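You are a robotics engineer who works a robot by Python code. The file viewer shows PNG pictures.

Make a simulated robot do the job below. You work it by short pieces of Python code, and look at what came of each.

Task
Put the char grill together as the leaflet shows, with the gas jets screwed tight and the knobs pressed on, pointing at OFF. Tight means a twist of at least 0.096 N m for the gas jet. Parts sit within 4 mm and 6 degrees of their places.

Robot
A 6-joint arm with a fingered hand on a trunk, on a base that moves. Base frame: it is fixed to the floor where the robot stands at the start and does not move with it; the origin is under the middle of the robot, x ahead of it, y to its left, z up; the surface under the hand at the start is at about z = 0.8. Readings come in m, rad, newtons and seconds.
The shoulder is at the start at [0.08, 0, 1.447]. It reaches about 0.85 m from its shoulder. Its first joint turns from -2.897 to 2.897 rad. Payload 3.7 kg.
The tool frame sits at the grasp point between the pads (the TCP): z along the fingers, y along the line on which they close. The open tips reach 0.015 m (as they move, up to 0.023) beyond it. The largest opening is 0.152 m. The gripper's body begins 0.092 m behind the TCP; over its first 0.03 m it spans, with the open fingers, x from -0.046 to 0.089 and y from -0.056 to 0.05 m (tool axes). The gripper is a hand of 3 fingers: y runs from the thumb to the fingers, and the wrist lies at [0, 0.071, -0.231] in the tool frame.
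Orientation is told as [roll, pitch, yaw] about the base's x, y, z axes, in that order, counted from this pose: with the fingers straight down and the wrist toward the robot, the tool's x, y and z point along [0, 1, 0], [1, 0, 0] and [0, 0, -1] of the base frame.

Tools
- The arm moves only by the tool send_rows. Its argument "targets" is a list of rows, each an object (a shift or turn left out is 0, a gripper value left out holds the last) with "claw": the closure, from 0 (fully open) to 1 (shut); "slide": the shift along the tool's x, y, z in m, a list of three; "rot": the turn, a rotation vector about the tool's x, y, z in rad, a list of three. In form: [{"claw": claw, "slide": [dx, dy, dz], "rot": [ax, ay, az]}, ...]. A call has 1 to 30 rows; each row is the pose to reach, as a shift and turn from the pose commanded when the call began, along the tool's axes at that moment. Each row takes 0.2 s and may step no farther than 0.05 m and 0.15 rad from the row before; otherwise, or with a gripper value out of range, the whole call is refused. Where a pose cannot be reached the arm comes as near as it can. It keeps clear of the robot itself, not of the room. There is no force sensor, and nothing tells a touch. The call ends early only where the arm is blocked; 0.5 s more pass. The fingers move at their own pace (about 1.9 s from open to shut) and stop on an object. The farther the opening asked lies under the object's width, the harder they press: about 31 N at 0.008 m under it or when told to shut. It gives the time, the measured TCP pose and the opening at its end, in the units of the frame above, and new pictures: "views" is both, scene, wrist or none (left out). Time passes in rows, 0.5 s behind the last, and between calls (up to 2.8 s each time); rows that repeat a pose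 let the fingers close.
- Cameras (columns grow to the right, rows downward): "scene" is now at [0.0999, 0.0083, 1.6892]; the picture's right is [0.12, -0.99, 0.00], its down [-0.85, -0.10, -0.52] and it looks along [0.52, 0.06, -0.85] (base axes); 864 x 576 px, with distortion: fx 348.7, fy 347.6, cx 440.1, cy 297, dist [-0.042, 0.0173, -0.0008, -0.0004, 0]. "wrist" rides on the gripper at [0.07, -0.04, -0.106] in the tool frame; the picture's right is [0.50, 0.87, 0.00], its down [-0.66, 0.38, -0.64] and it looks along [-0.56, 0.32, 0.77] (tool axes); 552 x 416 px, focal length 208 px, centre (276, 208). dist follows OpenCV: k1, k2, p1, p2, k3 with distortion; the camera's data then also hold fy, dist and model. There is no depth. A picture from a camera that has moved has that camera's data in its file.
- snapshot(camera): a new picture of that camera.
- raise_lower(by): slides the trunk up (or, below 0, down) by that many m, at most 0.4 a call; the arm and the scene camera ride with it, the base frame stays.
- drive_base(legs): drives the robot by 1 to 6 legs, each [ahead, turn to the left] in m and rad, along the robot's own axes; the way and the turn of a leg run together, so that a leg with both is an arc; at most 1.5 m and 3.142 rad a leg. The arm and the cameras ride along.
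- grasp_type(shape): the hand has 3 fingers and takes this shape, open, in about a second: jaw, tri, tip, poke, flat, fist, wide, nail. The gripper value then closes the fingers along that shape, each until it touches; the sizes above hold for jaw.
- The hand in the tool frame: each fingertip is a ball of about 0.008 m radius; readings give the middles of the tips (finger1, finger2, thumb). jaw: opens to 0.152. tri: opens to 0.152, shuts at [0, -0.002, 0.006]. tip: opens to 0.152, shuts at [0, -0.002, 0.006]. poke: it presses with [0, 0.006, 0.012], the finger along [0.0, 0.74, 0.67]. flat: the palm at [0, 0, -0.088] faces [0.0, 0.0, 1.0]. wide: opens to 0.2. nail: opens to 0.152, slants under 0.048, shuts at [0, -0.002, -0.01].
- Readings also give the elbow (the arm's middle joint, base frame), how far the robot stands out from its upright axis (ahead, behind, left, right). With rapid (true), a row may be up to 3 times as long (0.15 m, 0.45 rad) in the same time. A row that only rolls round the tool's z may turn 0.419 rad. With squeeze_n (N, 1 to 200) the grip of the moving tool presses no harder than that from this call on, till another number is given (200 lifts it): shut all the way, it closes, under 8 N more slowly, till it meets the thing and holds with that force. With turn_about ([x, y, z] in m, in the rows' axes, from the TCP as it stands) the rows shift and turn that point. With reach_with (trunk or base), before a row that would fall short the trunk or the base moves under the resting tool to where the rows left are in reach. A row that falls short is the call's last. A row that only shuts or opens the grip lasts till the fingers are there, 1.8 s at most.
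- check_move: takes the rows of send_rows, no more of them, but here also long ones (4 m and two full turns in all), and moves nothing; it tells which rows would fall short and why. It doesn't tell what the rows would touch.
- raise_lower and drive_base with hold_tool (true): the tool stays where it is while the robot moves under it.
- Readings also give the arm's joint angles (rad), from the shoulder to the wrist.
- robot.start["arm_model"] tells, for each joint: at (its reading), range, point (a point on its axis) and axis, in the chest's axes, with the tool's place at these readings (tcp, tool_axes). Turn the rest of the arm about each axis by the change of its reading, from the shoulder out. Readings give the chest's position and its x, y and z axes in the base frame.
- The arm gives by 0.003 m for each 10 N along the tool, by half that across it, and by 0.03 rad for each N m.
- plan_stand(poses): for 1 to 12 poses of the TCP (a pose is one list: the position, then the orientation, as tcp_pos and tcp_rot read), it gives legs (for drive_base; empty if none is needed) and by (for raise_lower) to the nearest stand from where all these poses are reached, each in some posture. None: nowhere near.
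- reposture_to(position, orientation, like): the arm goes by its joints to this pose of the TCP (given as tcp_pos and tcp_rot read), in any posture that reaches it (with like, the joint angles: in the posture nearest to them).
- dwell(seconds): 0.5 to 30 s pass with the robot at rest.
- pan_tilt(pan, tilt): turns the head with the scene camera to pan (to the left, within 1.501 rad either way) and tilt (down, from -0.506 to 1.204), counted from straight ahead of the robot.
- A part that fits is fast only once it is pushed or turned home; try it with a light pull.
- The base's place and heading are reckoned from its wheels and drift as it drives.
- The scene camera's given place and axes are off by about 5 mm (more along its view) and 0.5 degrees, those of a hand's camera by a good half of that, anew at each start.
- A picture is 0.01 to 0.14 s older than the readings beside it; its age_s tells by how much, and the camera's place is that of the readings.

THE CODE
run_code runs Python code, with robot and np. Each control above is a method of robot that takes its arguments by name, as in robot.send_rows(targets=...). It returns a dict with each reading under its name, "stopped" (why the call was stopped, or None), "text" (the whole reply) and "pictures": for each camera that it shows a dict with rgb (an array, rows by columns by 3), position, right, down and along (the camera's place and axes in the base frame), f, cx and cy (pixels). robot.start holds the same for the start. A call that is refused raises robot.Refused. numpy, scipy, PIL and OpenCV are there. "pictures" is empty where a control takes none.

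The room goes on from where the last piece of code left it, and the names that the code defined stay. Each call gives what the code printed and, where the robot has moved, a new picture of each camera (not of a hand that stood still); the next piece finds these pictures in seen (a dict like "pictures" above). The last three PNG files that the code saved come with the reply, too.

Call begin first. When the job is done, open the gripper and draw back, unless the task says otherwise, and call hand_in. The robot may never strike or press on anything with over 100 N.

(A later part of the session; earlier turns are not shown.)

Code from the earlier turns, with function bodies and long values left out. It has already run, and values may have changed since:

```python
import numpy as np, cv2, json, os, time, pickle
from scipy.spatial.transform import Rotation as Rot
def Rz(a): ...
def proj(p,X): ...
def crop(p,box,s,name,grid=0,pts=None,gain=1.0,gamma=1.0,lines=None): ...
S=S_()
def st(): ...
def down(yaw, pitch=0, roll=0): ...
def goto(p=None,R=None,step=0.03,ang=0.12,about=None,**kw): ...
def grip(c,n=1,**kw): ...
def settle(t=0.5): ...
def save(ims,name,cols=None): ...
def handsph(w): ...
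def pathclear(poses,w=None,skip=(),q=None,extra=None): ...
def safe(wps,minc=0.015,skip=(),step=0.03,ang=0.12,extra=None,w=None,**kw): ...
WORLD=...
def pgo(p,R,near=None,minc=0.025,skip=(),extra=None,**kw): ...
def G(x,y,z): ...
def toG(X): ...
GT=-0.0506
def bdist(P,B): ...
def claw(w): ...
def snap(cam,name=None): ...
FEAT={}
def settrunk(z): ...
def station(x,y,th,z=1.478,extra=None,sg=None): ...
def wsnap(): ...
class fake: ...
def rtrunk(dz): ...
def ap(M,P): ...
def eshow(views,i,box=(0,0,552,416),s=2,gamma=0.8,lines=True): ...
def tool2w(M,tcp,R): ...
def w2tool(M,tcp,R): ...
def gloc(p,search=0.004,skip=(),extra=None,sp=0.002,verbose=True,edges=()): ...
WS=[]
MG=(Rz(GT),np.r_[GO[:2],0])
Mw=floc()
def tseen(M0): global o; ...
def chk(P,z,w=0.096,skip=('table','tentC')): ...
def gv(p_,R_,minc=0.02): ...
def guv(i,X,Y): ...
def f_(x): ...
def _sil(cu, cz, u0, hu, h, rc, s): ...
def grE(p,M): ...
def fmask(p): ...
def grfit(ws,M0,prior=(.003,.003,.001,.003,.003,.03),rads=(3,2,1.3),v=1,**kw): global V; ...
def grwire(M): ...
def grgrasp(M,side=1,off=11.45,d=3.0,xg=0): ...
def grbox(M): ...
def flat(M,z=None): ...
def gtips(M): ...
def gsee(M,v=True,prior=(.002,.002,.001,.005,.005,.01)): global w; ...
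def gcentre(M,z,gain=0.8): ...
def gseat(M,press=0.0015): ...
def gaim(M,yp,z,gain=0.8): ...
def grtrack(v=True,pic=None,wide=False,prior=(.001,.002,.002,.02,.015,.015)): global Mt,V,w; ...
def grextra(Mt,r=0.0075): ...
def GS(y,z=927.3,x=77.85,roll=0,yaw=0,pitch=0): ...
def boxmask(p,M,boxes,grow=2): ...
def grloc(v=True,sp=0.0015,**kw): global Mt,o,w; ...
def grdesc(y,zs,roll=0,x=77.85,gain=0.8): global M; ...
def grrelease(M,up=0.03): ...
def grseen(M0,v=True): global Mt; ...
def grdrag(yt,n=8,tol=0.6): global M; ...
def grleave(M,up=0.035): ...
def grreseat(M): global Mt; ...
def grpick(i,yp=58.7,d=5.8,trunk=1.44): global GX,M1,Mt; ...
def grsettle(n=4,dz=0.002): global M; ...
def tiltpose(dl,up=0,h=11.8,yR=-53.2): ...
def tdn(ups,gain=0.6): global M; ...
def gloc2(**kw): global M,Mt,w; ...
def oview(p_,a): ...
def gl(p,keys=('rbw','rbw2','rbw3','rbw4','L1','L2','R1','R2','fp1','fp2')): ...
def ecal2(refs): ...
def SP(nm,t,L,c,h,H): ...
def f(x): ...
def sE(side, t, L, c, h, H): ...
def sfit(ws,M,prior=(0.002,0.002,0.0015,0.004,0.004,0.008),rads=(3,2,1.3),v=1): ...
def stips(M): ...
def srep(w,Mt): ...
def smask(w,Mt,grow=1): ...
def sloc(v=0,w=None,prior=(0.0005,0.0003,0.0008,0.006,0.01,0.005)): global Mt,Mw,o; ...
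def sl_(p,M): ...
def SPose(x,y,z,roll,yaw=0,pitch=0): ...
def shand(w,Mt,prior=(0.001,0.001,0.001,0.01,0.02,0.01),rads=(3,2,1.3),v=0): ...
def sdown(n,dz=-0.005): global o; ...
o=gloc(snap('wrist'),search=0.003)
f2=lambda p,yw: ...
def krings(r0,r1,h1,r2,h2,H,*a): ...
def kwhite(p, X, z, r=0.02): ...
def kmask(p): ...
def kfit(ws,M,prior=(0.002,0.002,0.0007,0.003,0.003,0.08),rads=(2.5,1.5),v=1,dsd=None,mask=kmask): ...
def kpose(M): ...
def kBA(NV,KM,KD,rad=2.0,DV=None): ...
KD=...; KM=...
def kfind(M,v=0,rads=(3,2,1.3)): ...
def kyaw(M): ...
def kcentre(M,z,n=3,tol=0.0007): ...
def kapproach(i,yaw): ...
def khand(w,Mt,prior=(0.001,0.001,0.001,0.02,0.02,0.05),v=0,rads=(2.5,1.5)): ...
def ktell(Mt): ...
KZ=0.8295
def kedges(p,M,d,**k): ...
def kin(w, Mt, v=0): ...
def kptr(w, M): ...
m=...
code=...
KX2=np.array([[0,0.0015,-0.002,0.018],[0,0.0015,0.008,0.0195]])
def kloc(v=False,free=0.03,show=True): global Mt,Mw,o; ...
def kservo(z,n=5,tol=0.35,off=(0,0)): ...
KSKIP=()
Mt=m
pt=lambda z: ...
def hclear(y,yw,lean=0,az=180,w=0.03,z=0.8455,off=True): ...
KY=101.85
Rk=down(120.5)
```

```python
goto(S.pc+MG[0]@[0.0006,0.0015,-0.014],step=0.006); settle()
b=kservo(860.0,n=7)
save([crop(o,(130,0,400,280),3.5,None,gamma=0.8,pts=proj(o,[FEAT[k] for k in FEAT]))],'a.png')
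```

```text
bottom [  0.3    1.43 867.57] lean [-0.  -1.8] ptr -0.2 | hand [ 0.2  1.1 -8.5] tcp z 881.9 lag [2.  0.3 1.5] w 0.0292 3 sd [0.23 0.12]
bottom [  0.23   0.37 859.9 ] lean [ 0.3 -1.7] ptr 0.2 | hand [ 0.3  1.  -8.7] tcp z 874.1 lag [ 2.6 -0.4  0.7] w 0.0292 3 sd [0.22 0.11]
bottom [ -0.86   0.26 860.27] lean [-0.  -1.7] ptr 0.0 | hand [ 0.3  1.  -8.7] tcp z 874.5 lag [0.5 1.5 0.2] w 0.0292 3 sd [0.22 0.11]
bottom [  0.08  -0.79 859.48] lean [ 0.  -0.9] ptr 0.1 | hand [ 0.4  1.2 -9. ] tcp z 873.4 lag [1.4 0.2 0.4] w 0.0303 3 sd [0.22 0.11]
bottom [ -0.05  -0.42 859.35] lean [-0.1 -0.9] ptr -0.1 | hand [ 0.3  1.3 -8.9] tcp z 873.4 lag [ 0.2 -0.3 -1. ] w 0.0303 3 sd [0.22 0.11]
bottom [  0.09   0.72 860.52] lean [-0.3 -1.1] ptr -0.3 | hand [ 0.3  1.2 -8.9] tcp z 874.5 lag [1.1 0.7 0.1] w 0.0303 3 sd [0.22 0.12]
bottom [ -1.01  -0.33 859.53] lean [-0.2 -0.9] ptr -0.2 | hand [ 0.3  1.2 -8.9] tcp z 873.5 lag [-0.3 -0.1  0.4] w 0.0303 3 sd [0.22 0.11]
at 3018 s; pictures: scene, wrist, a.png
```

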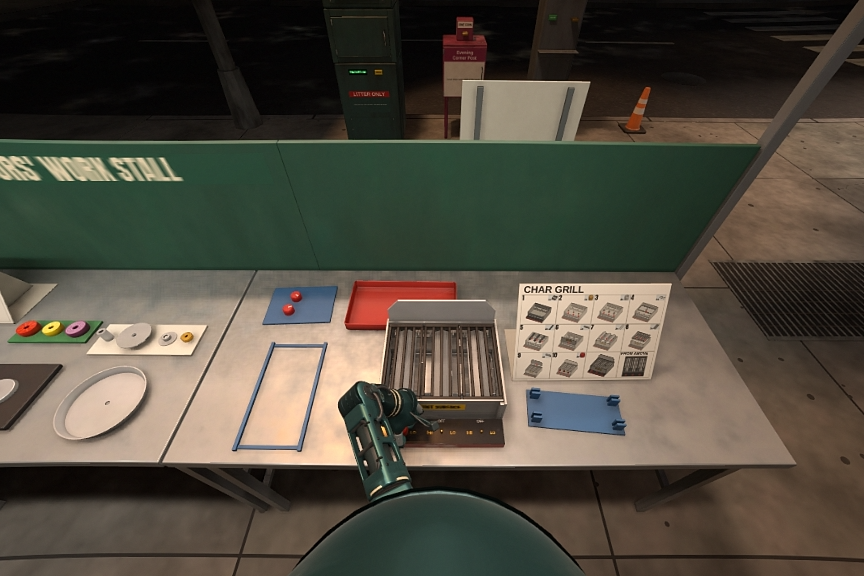

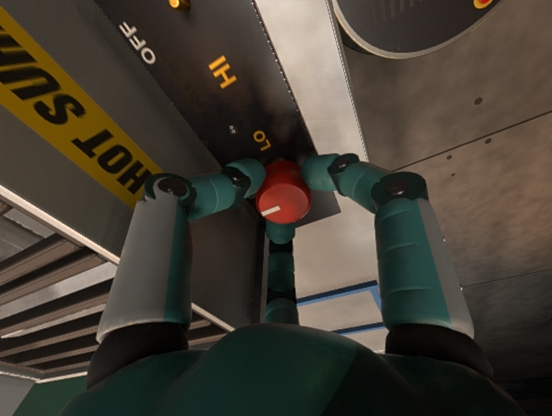

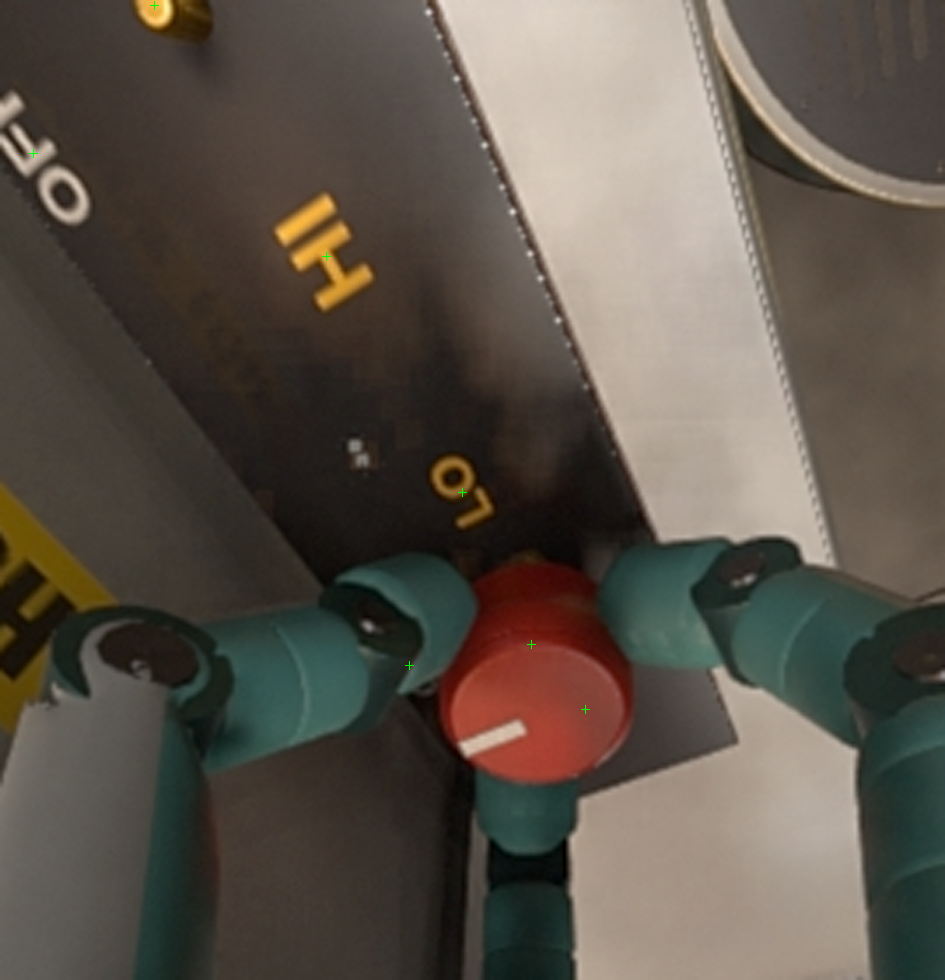

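```python
b=kservo(859.8,n=8,tol=0.5)
if np.hypot(b[0]+90.6,b[1]-KY)<0.6:
    for i in range(3):
        z0=b[2]; rtrunk(-0.0025); b=kloc()
        if b[2]-z0>-1.2: break
save([crop(o,(200,100,360,260),5,None,gamma=0.8)],'a.png')
```

```text
bottom [ -1.04  -0.33 859.62] lean [-0.2 -1. ] ptr -0.3 | hand [ 0.4  1.2 -9. ] tcp z 873.5 lag [-0.3 -0.1  0.4] w 0.0303 3 sd [0.22 0.11]
bottom [  0.04   0.94 859.96] lean [ 0.1 -1.8] ptr 0.2 | hand [ 0.3  1.  -8.9] tcp z 874.0 lag [-0.7  0.6  0.1] w 0.0293 3 sd [0.22 0.11]
bottom [  0.05  -0.08 859.73] lean [ 0.2 -1.6] ptr 0.3 | hand [ 0.3  1.  -8.8] tcp z 873.8 lag [-0.2  0.7 -0.3] w 0.0293 3 sd [0.22 0.11]
bottom [ -0.07  -0.14 858.01] lean [ 0.5 -1.6] ptr 0.3 | hand [ 0.4  1.  -9. ] tcp z 872.0 lag [-0.5 -0.2  0.8] w 0.0293 3 sd [0.22 0.11]
bottom [ -0.31  -0.5  855.11] lean [ 0.4 -1.4] ptr 0.4 | hand [ 0.5  1.  -9. ] tcp z 869.0 lag [-0.4 -0.1  0.1] w 0.0293 3 sd [0.21 0.1 ]
bottom [  0.04  -0.47 852.12] lean [ 0.3 -1. ] ptr 0.1 | hand [ 0.2  1.2 -8.6] tcp z 866.4 lag [0.  0.9 0.2] w 0.0293 3 sd [0.21 0.1 ]
at 3025 s; pictures: scene, wrist, a.png
```

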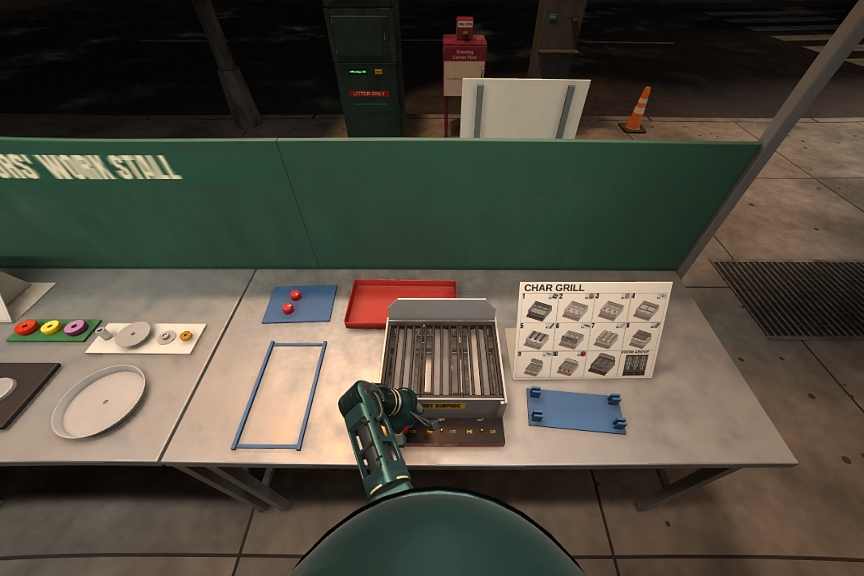

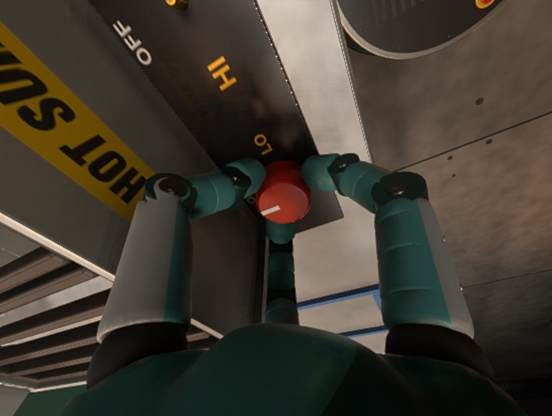

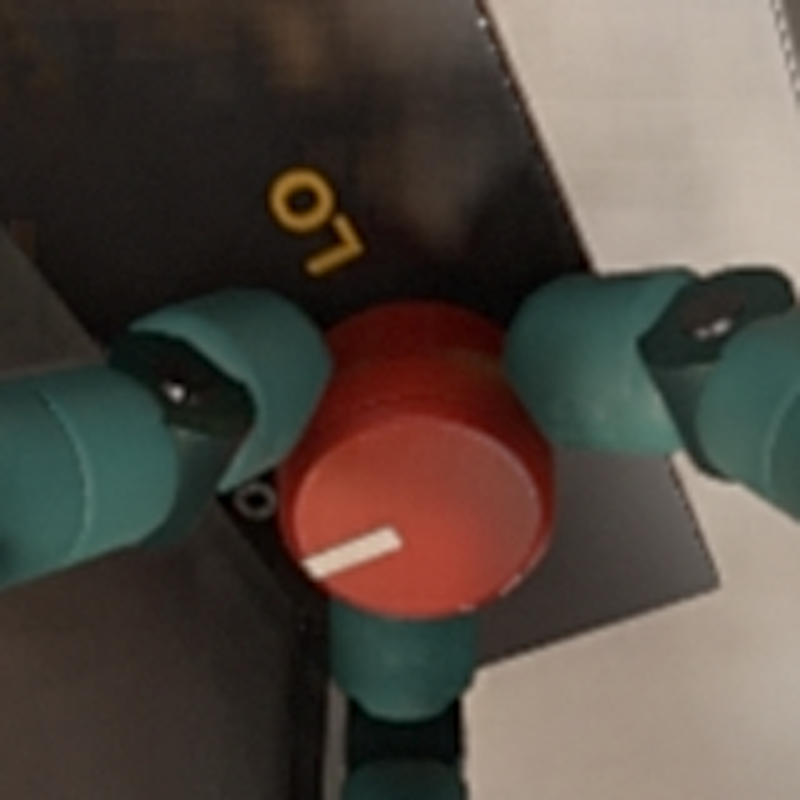

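```python
c0=S.chest[2]; t0=o['tcp'][2]; cmd=0
for i in range(6):
    rtrunk(-0.002); cmd+=2; b=kloc(); lag=cmd-(t0-o['tcp'][2])*1000; print('   lag %.1f'%lag)
    if lag>3.5 or Mt[1][2]<-0.0115: break
save([crop(o,(200,100,360,260),5,None,gamma=0.8)],'a.png')
```

```text
bottom [ -0.36  -0.59 850.88] lean [ 0.4 -1.4] ptr 0.2 | hand [ 0.4  1.1 -9. ] tcp z 864.8 lag [-0.2 -0.6  1.2] w 0.0293 3 sd [0.21 0.1 ]
   lag 0.3
bottom [  0.19  -0.45 848.  ] lean [ 0.1 -0.9] ptr -0.0 | hand [ 0.2  1.3 -8.4] tcp z 862.5 lag [0.6 1.2 0.6] w 0.0293 3 sd [0.21 0.09]
   lag 0.1
bottom [ -0.33  -0.64 846.11] lean [ 0.  -0.3] ptr -0.2 | hand [ 0.2  1.4 -8.9] tcp z 860.2 lag [ 0.1  0.2 -0.1] w 0.0294 2 sd [0.29 0.11]
   lag -0.3
bottom [ -0.2   -0.55 845.81] lean [-0.1 -0.2] ptr -0.4 | hand [ 0.1  1.5 -8.7] tcp z 860.0 lag [0.1 0.1 1.7] w 0.0299 2 sd [0.29 0.11]
   lag 1.6
bottom [ -0.49  -0.58 846.83] lean [ 0.2 -0.2] ptr -0.2 | hand [ 0.3  1.4 -9.7] tcp z 860.0 lag [0.2 0.5 3.5] w 0.0309 3 sd [0.21 0.09]
   lag 3.6
at 3031 s; pictures: scene, wrist, a.png
```

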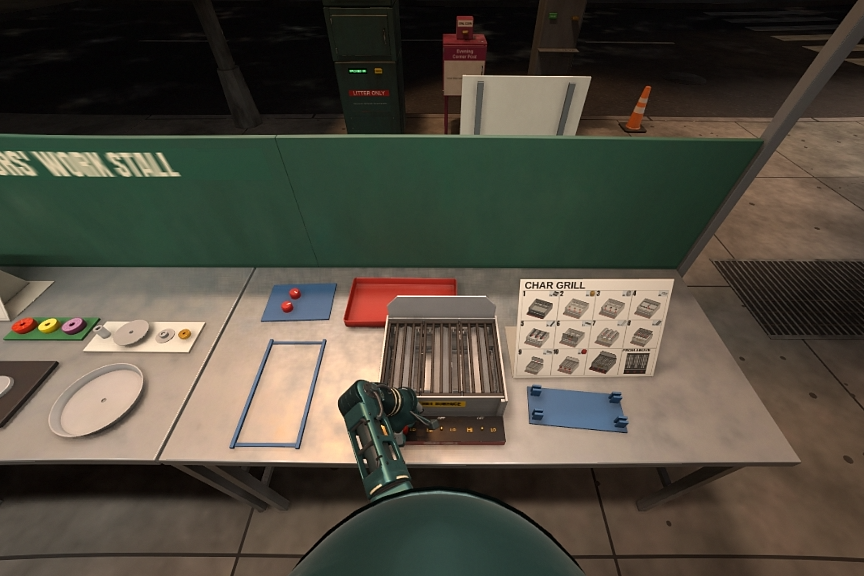

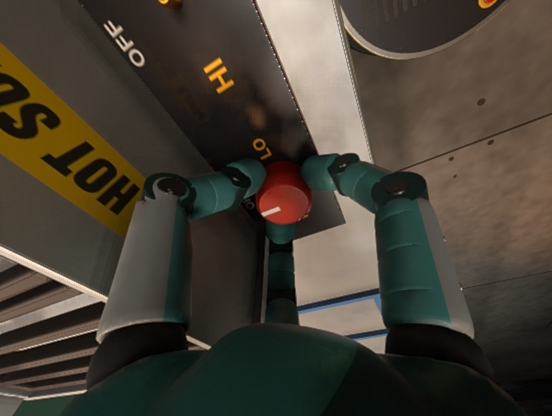

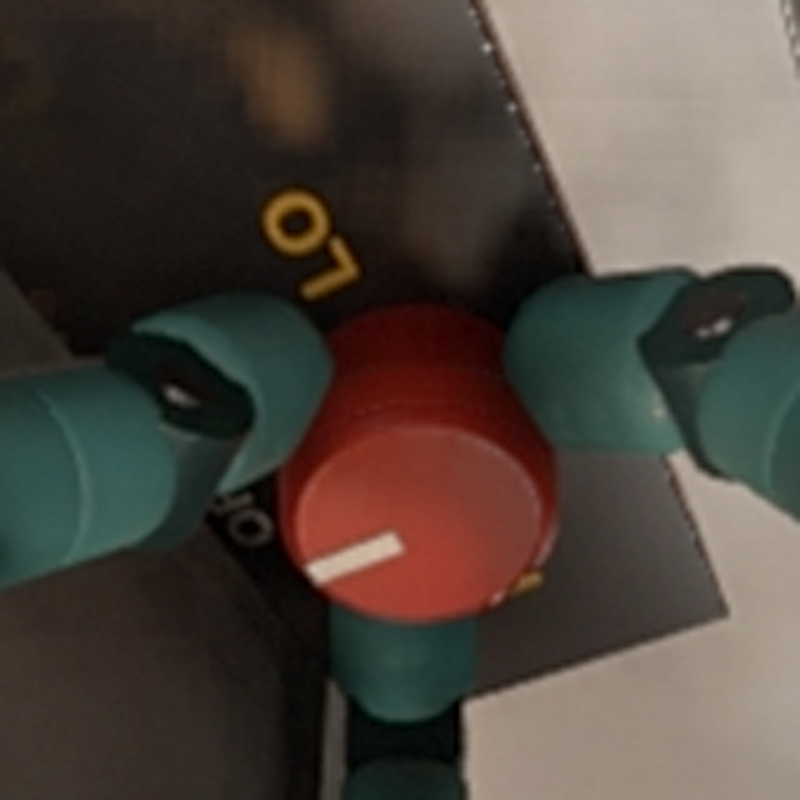

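```python
for dz in (0.0035,0.0015,0.001):
    rtrunk(dz); cmd-=dz*1000; b=kloc(); lag=cmd-(t0-o['tcp'][2])*1000; print('   lag %.1f top %.1f'%(lag,Mw[1][2]*1000))
save([crop(o,(200,100,360,260),5,None,gamma=0.8)],'a.png')
```

```text
bottom [ -0.58  -0.66 846.89] lean [ 0.1 -0.6] ptr -0.2 | hand [ 0.4  1.3 -9.4] tcp z 860.4 lag [0.2 0.5 0.4] w 0.0304 2 sd [0.29 0.11]
   lag 0.5 top 869.8
bottom [ -0.34  -0.59 846.79] lean [-0.1 -0.5] ptr -0.5 | hand [ 0.3  1.3 -9. ] tcp z 860.7 lag [-0.4  0.2 -0.8] w 0.0303 2 sd [0.29 0.11]
   lag -0.7 top 869.7
bottom [ -0.51  -0.58 847.01] lean [ 0.6 -0.5] ptr 0.0 | hand [ 0.4  1.3 -9.1] tcp z 860.8 lag [-0.4  0.3 -1.7] w 0.0302 2 sd [0.29 0.11]
   lag -1.6 top 869.9
at 3035 s; pictures: scene, wrist, a.png
```

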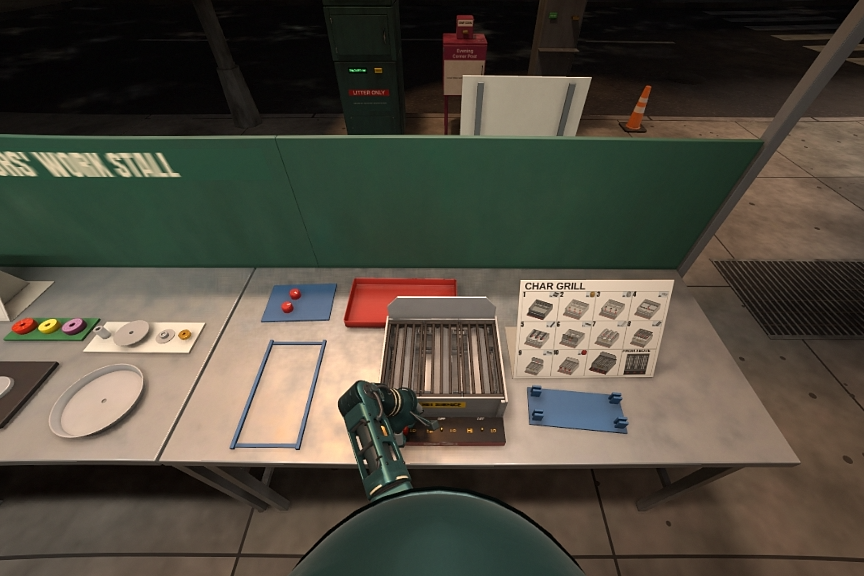

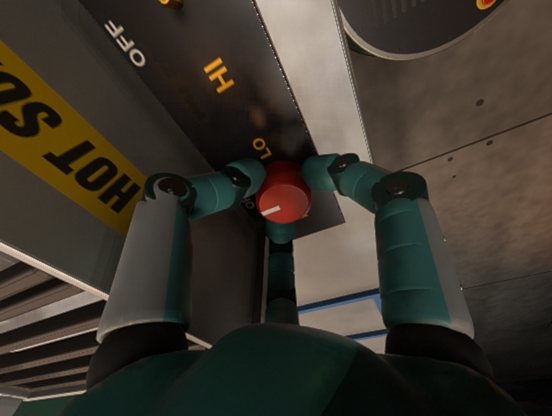

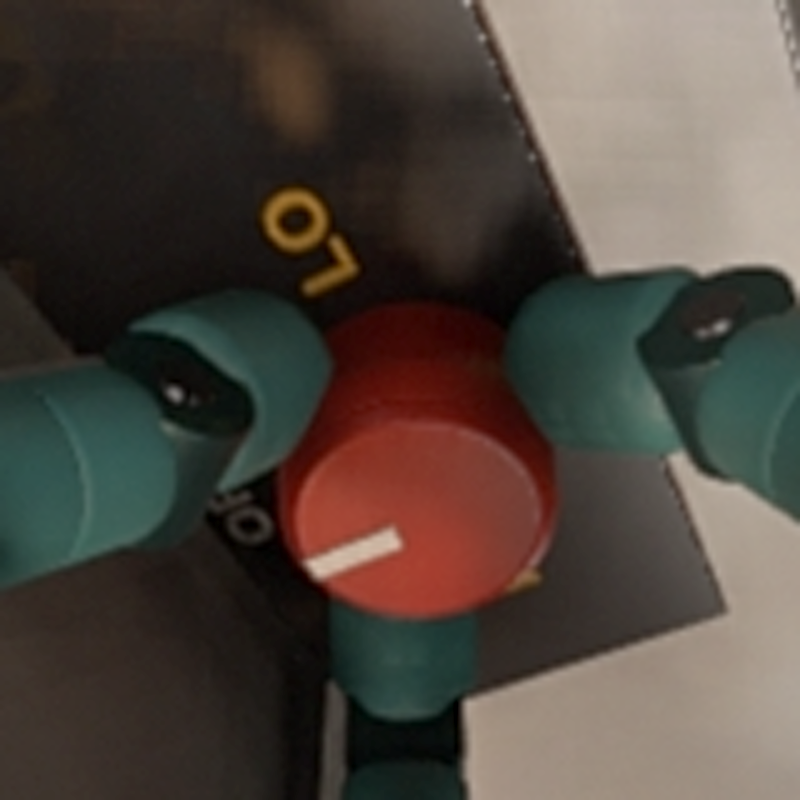

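```python
rtrunk(-0.0016)
grip(1.0,2,squeeze_n=2); grip(claw(0.040),4); grip(claw(0.040),1,squeeze_n=200); settle(); print(S.w,np.round((S.p-S.pc)*1000,1))
def kseen(M,n=1,show=True):
    global o
    o=gloc(snap('wrist'),search=0.003,sp=0.001,verbose=False,skip=KSKIP,extra=np.c_[(ap(M,[(0,0,-6),(0,0,-16)])-S.p)@S.R,[0.018,0.0195]])
    M=kptr(o,kfit([o],M,prior=(0.0005,0.0005,0.001,0.02,0.02,0.05),v=0,rads=(2.5,1.3)))
    if show: print('top',np.round(toG(M[1])*1000,1),'lean',np.round(np.degrees(MG[0].T@M[0][:,2])[:2],1),'ptr %.1f'%(kyaw(M)-np.degrees(GT)),list(o['F']))
    return M
KSKIP=('kL',)
MkL=kseen(Mw)
rtrunk(0.022); MkL=kseen(MkL)
save([eshow(kfit.V,0,(200,80,360,240),5)],'a.png')
```

```text
0.0392 [0.2 0.8 0.4]
top [-91.  101.3 869.7] lean [ 0.  -0.3] ptr -0.3 ['OFFM', 'HIM']
trunk short 0.015800000000000036
top [-90.9 101.4 869.3] lean [ 0.2 -0.3] ptr -0.2 ['LOL', 'OFFM', 'HIM']
at 3042 s; pictures: scene, wrist, a.png
```

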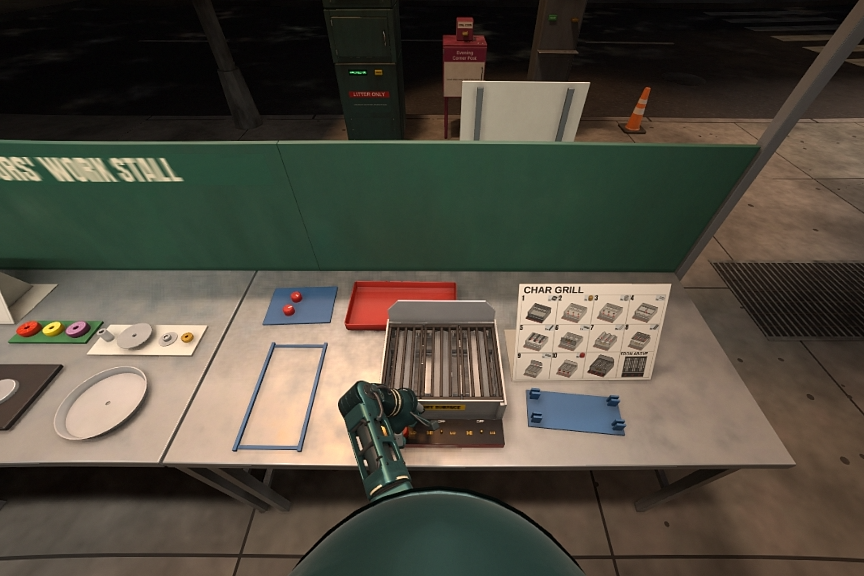

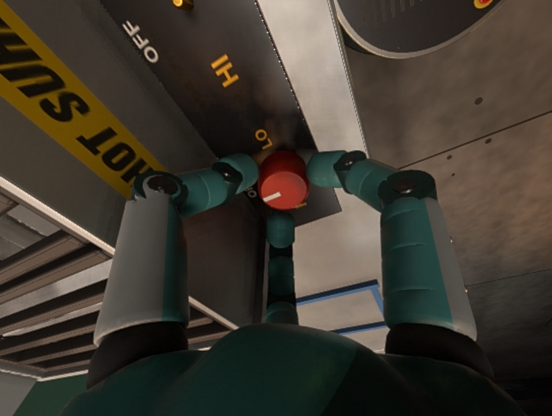

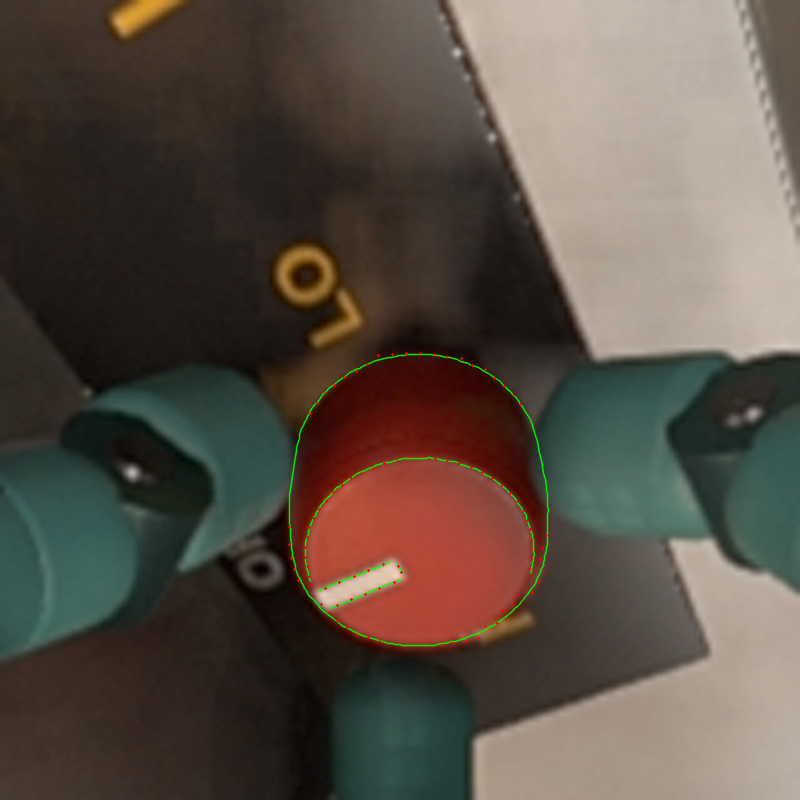

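```python
def ktop(M,lagmax=6.0):
    global o
    goto(S.pc+[0,0,M[1][2]+0.021-o['tcp'][2]],step=0.008); settle()
    grip(1.0,3,squeeze_n=15); settle()
    ex=lambda:np.c_[(ap(M,[(0,0,-6),(0,0,-16)])-S.p)@S.R,[0.018,0.0195]]
    loc=lambda:gloc(snap('wrist'),search=0.003,sp=0.001,verbose=False,skip=KSKIP,extra=ex())
    o=loc(); e=M[1]+[0,0,0.019]-(o['tcp']+o['R']@np.r_[S.tips[:,:2].mean(0),0]); print('tips',np.round(S.tips*1000,1).tolist(),'err',np.round(e*1000,1))
    if np.hypot(*e[:2])>0.0012: goto(S.pc+e); settle(); o=loc()
    t0=o['tcp'][2]; cmd=0
    for i in range(10):
        dz=0.004 if i==0 else 0.002; rtrunk(-dz); cmd+=dz*1000; o=loc(); lag=cmd-(t0-o['tcp'][2])*1000
        print('  tcp',np.round(toG(o['tcp'])*1000,1),'lag %.1f'%lag,'tips z',np.round(S.tips[:,2]*1000,1),'w',S.w)
        if lag>lagmax: break
    pic=o; rtrunk(cmd/1000); grip(claw(0.036),3,squeeze_n=200); settle()
    return kseen(M),pic
MkL,pic=ktop(MkL)
save([crop(pic,(200,80,360,240),5,None,gamma=0.8),eshow(kfit.V,0,(200,80,360,240),5)],'a.png')
```

```text
tips [[5.8, 3.7, 7.3], [-6.0, 4.7, 5.3], [0.6, -5.8, 6.5]] err [-0.8  1.3 -2.3]
  tcp [-90.2 101.1 885.7] lag 1.0 tips z [7.3 5.3 6.5] w 0.0001
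  tcp [-90.2 101.1 885.5] lag 2.9 tips z [7.3 5.3 6.5] w 0.0001
  tcp [-90.1 101.1 885.2] lag 4.5 tips z [7.3 5.3 6.5] w 0.0001
  tcp [-90.1 101.  885.1] lag 6.4 tips z [7.3 5.3 6.5] w 0.0001
trunk short 0.0047999999999999154
top [-90.7 101.7 868.6] lean [-0.3 -0.3] ptr -0.5 ['LOL', 'OFFM', 'HIM']
at 3055 s; pictures: scene, wrist, a.png
```

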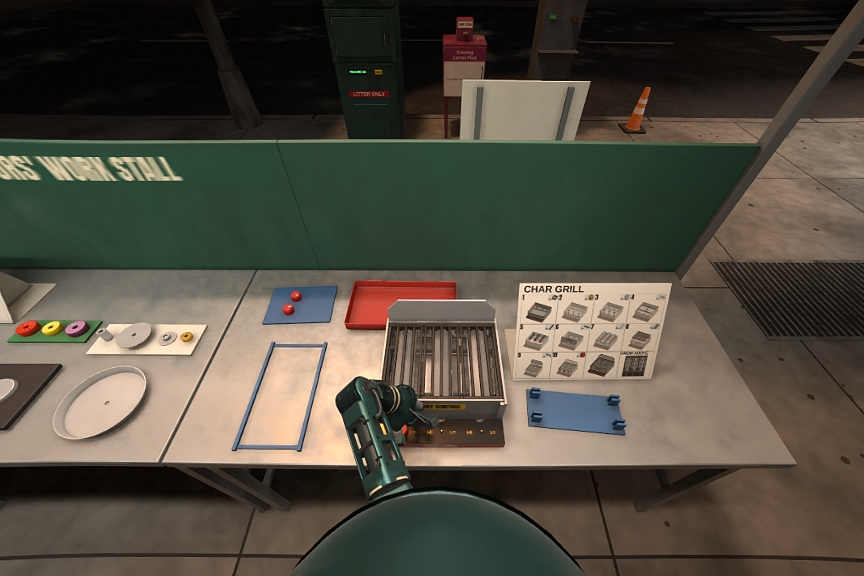

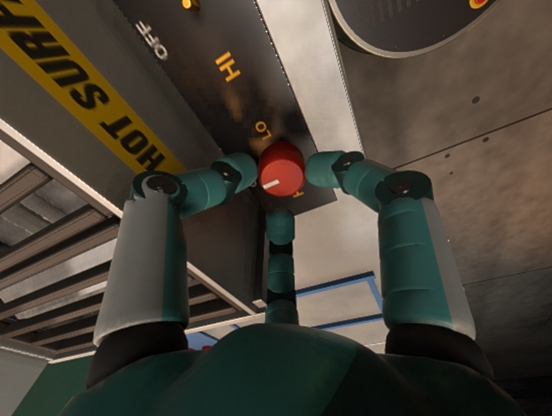

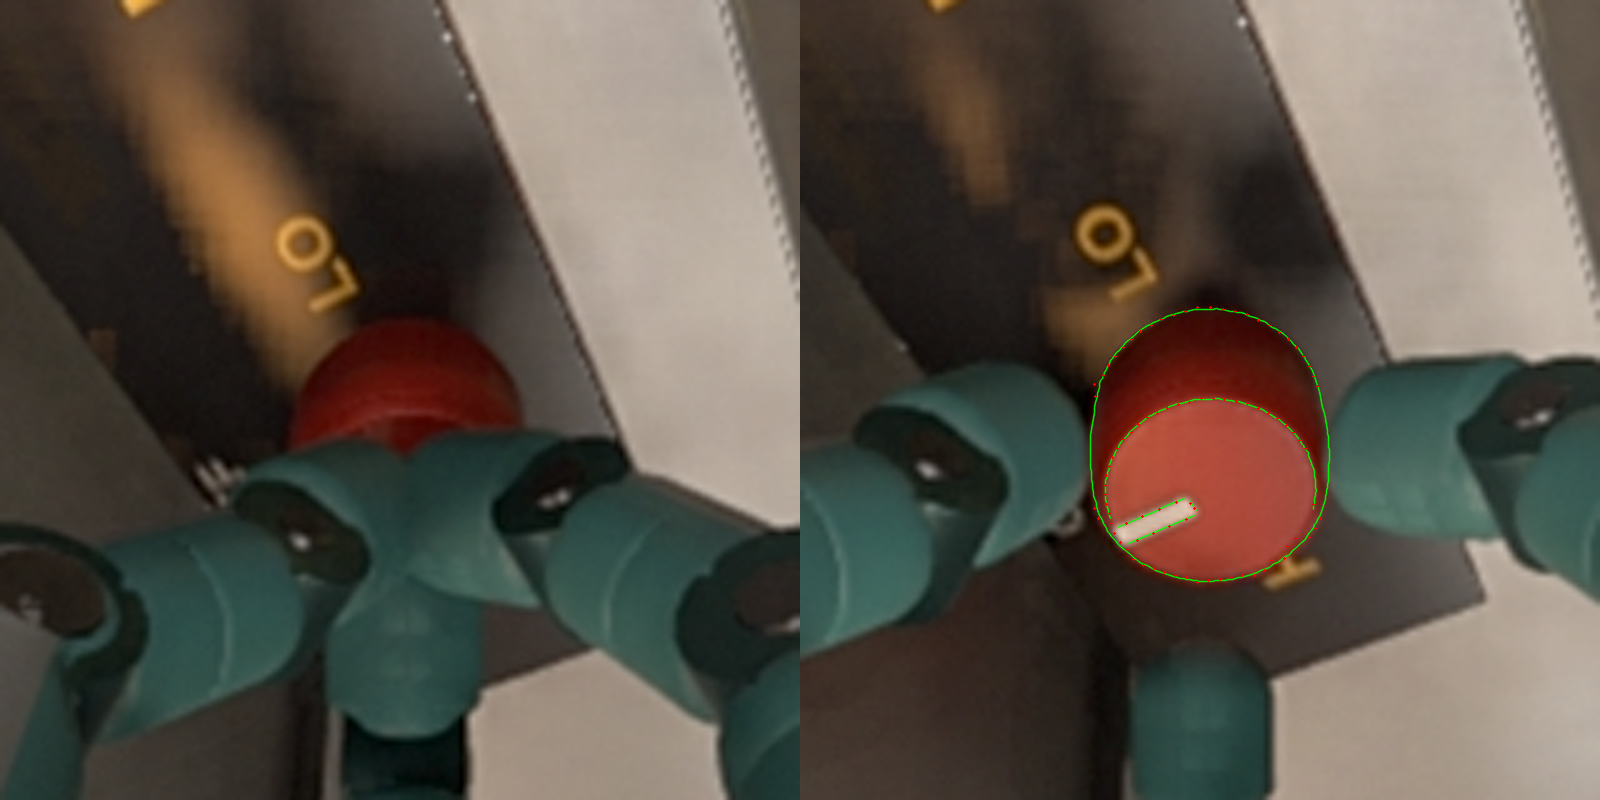

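```python
WORLD['gkL']=(G(-0.0906,0.10185,0.857),np.array([0.018,0.018,0.0125]),MG[0])
safe([(S.pc+MG[0]@[-0.004,0,0.03],None),(G(-0.125,0.09,0.985),None)],minc=0.002,step=0.015)
station(0.33,0.05,-0.05,z=1.478,extra=None,sg=-1)
print(S.base)
for z in (1.36,1.33,1.30,1.27):
    with fake(*S.base,z): print(z,[f2(np.r_[KM[0][1][:2],0.824],yw) for yw in (115,125)],[f2([0.85,0.325,0.824],yw) for yw in (190,195,120)])
```

```text
[[0.0, 0.723], [0.354, 0.0], [0.0, -0.718], [0.08, 0.0]] (np.float64(0.07243909648347781), 'table')
reloc: 693 of 814, median 0.46 px, base shift [-5.7  5.1] turn 0.0041
t 3069.9 p [0.633  0.4564 1.2664] rpy [-0.906  0.225 -2.951] w 0.0355 q [-0.904  0.293  0.     2.459 -0.005 -1.504 -2.196] chest [0.3225 0.0557 1.4752] base [ 0.3225  0.0557 -0.0179]
[ 0.3225  0.0557 -0.0179]
1.36 [(-1.0, -0.1), (-1.0, 0.38)] [(0.38, 1.11), (0.26, 1.13), (-1.0, 0.25)]
1.33 [(0.28, 0.31), (0.51, 0.63)] [(0.34, 1.23), (0.23, 1.25), (0.44, 0.61)]
1.3 [(0.35, 0.66), (0.4, 0.81)] [(0.3, 1.33), (0.2, 1.35), (0.32, 0.8)]
1.27 [(0.24, 0.82), (0.31, 0.94)] [(0.27, 1.42), (0.18, 1.43), (0.23, 0.93)]
at 3070 s; pictures: scene, wrist
```

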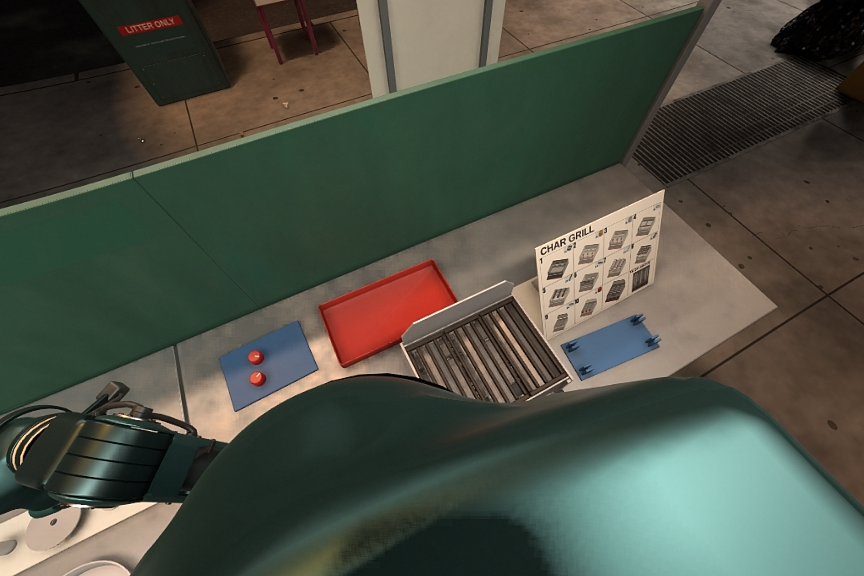

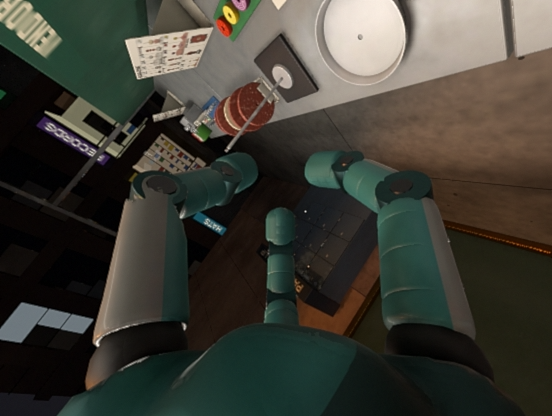

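```python
grip(claw(0.049),2)
pgo([0.85,0.30,1.06],down(130)); settrunk(1.30)
safe([(np.r_[KM[0][1][:2],0.875],down(118))]); settle()
def kcoarse(i):
    w=wsnap(); X,a=kwhite(w,KM[i][1],KZ,r=0.024); KM[i]=kptr(w,kfit([w],(Rz(a),X),prior=(0.002,0.002,0.0006,0.002,0.002,0.05),rads=(4,2,1.3),v=0)); print(kpose(KM[i])); 
    WORLD['K%d'%(i+1)]=(np.r_[KM[i][1][:2],0.8175],np.array([0.0165,0.0165,0.012]),np.eye(3))
kcoarse(0); kcoarse(1)
w=kapproach(0,118); st()
save([eshow(kfit.V,0,(200,120,360,260),5)],'a.png')
```

```text
(array([866.3, 311.8, 829.2]), -68.4, array([-0.1, -0.1]))
(array([933. , 307.4, 829.6]), -164.3, array([ 0., -0.]))
  centre err [-1.4  3.3  0.1] (array([866. , 311.2, 829.9]), -67.6, array([-0.1, -0.1]))
  centre err [-0.  -0.4 -0.9] (array([866.5, 312.1, 829.6]), -67.3, array([-0.1, -0.1]))
  centre err [ 0.5  0.5 -1. ] (array([866.8, 312.1, 830.6]), -67.8, array([-0.1, -0.1]))
  centre err [ 0.2 -0.4  0.1] (array([866.7, 312.5, 830.2]), -67.7, array([-0.1, -0.1]))
t 3084.8 p [0.8656 0.3126 0.8232] rpy [-0.005  0.002  2.058] w 0.0479 q [-0.66   0.826  0.     0.717 -0.693 -1.644 -1.433] chest [0.3212 0.0559 1.3023] base [ 0.3212  0.0559 -0.018 ]
at 3085 s; pictures: scene, wrist, a.png
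```

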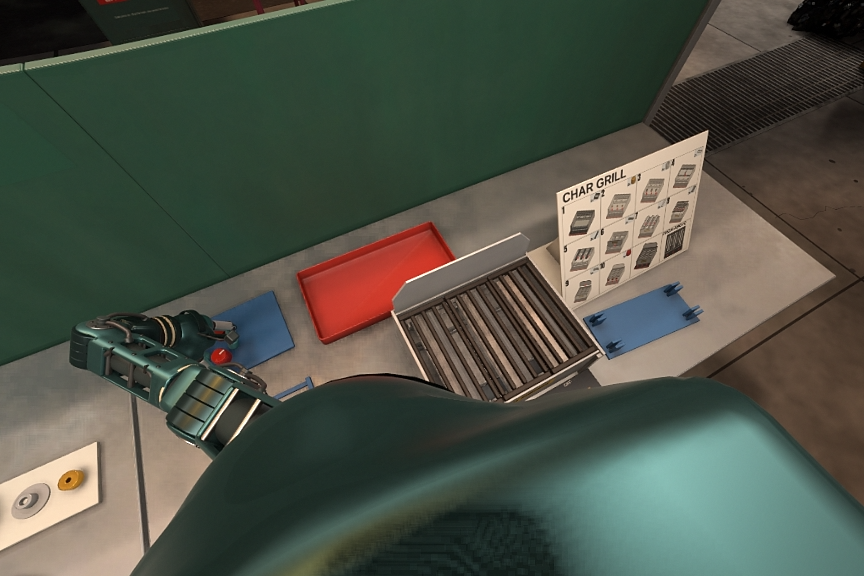

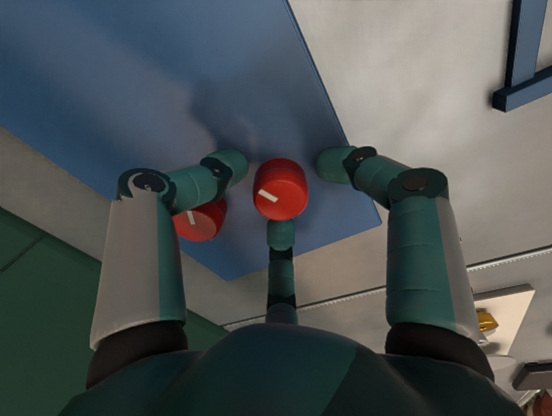

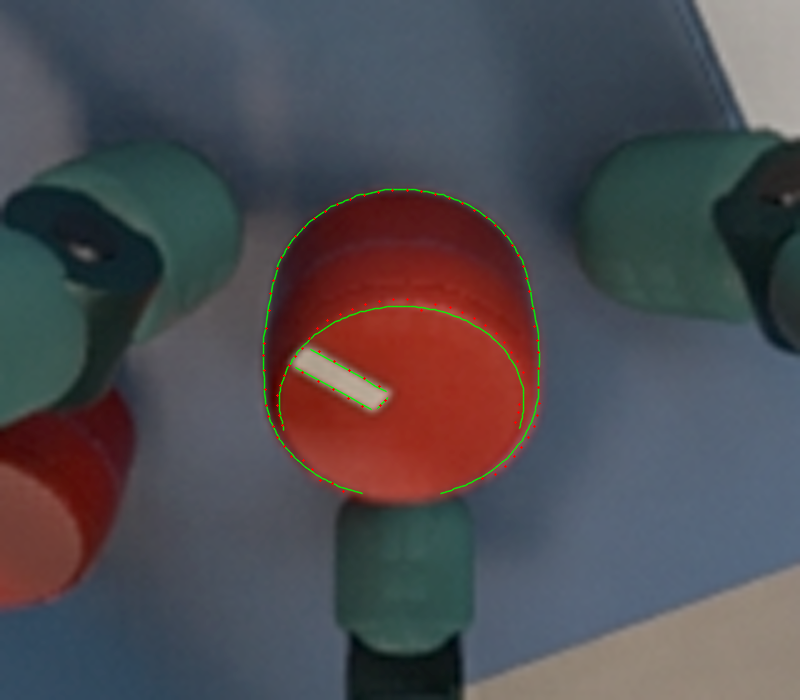

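```python
KM[1]=(Rz(np.radians(-125.3)),np.array([0.9271,0.2995,KZ])); WORLD['K2']=(np.r_[KM[1][1][:2],0.8175],np.array([0.0165,0.0165,0.012]),np.eye(3))
def kturn(i,w,xy,yaw):
    global Mt
    Mt=w2tool(KM[i],w['tcp'],w['R']); WORLD.pop('K%d'%(i+1))
    grip(1.0,2,squeeze_n=5); settle(); grip(1.0,2,squeeze_n=10); settle(); w1=wsnap(); Mt=khand(w1,Mt); ktell(Mt); zg=w1['tcp'][2]; zc=S.pc[2]
    goto(S.pc+[0,0,0.04],step=0.01)
    safe([(np.r_[xy,zc+0.04],down(yaw)),(np.r_[xy,zc+0.008],None)],minc=0.002,step=0.015,ang=0.1,skip=('mat','table')); settle()
    w2=wsnap(); Mt=khand(w2,Mt); ktell(Mt); dz=KZ-0.0008-tool2w(Mt,w2['tcp'],w2['R'])[1][2]; print('down',dz)
    rtrunk(dz); w3=wsnap(); Mt=khand(w3,Mt); M=tool2w(Mt,w3['tcp'],w3['R']); print(kpose(M),np.round((S.p-S.pc)*1000,1))
    grip(1.0,2,squeeze_n=2); grip(claw(0.049),4); grip(claw(0.049),1,squeeze_n=200); settle()
    rtrunk(0.03); M,w4=kfind((flat(M)[0],np.r_[M[1][:2],KZ])); KM[i]=kptr(w4,M); print(kpose(KM[i]))
    WORLD['K%d'%(i+1)]=(np.r_[KM[i][1][:2],0.8175],np.array([0.0165,0.0165,0.012]),np.eye(3))
kturn(0,w,(0.856,0.312),192)
save([eshow(kfit.V,0,(200,80,360,220),5)],'a.png')
```

```text
in hand top [ 1.63  0.51 -7.68] bottom [ 1.18  1.05 15.23] pointer -85.7 w 0.0305 tips [ 2.   0.7 22.7]
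in hand top [ 0.53  1.16 -6.34] bottom [ 1.41  1.35 16.57] pointer -84.3 w 0.0305 tips [ 2.   0.7 22.7]
down -0.007044219181671307
(array([855.2, 310.3, 828.4]), 6.4, array([0.2, 2.6])) [ 0.2 -1.  -1.6]
(array([856.1, 309.2, 829.7]), 4.8, array([-0.,  0.]))
at 3100 s; pictures: scene, wrist, a.png
```

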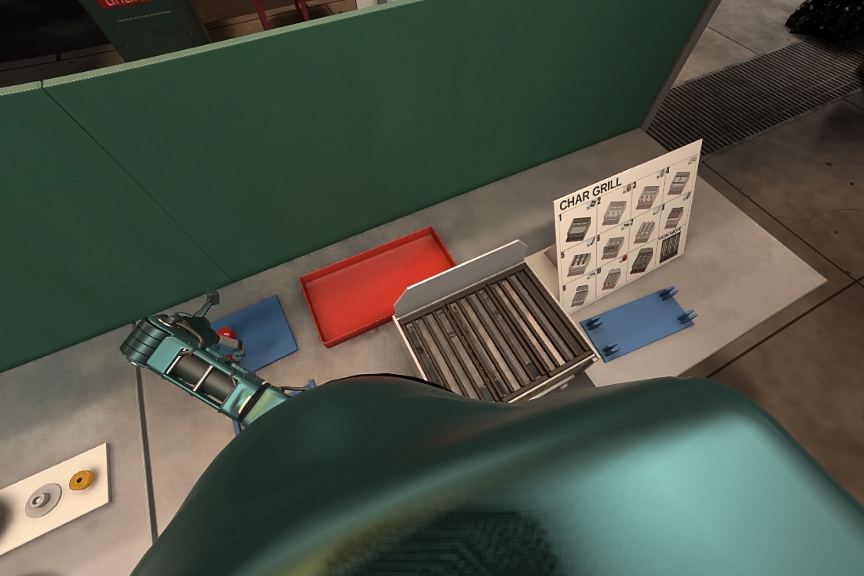

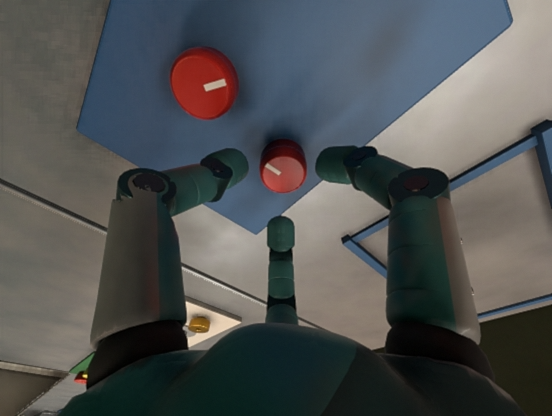

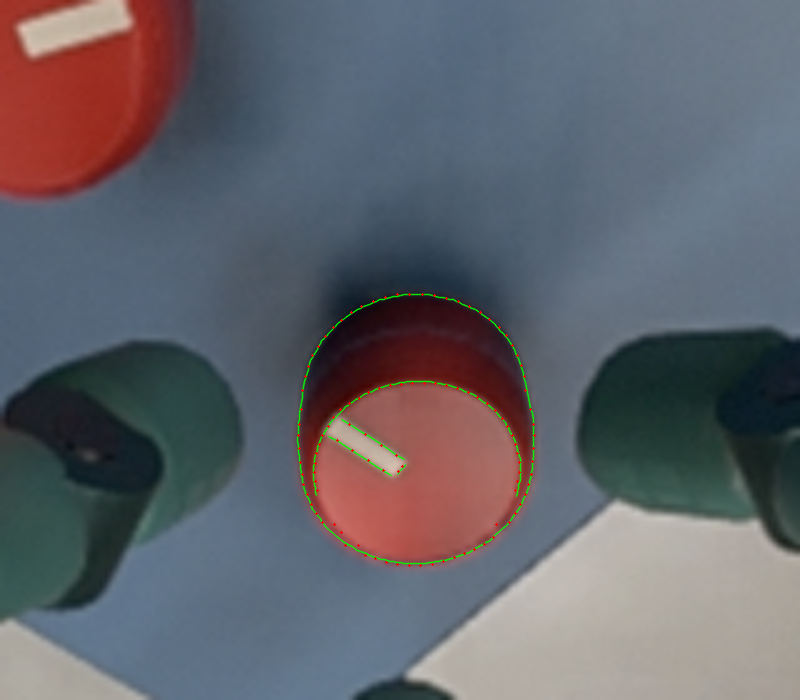

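```python
kcoarse(1)
w=kapproach(0,kyaw(KM[0])+114); KM[0]=kptr(w,KM[0]); print(kpose(KM[0]))
def ktake(i,w):
    global Mt
    Mt=w2tool(KM[i],w['tcp'],w['R']); WORLD.pop('K%d'%(i+1))
    grip(1.0,2,squeeze_n=5); settle(); grip(1.0,3,squeeze_n=20); settle(); w1=wsnap(); Mt=kin(w1,Mt); ktell(Mt)
    goto(S.pc+[0,0,0.05],step=0.01); settle(); w2=wsnap(); Mt=w2tool(kptr(w2,tool2w(kin(w2,Mt),w2['tcp'],w2['R'])),w2['tcp'],w2['R']); ktell(Mt)
    save([crop(w1,(200,120,360,260),5,None,gamma=0.8),eshow(kfit.V,0,(200,120,360,260),5)],'a.png')
ktake(0,w)
```

```text
(array([927.7, 299.1, 830.2]), -124.5, array([-0.1, -0.1]))
  centre err [-1.2  2.5  2.4] (array([855.9, 308.7, 830.1]), 4.9, array([-0.1, -0.1]))
  centre err [ 0.4 -0.4 -1.2] (array([857.1, 309.5, 829.9]), 5.9, array([-0.1, -0.1]))
  centre err [ 0.3 -0.5 -0.3] (array([856.2, 309.4, 829.8]), 6.2, array([-0.1, -0.1]))
  centre err [ 1.1 -0.3 -0.4] (array([855.8, 308.5, 829.7]), 6.3, array([-0.1, -0.2]))
  centre err [-0.3  0.3  0.2] (array([856.3, 308.5, 829.5]), 6.2, array([-0.1, -0.2]))
(array([856.3, 308.5, 829.5]), 6.1, array([-0.1, -0.2]))
in hand top [ 0.13  1.01 -7.84] bottom [-0.53  1.11 15.07] pointer -157.1 w 0.0323 tips [ 0.1  1.9 22.4]
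in hand top [-0.32  1.05 -6.95] bottom [-0.98  1.   15.96] pointer -157.2 w 0.0323 tips [ 0.1  1.9 22.4]
at 3113 s; pictures: scene, wrist, a.png
```

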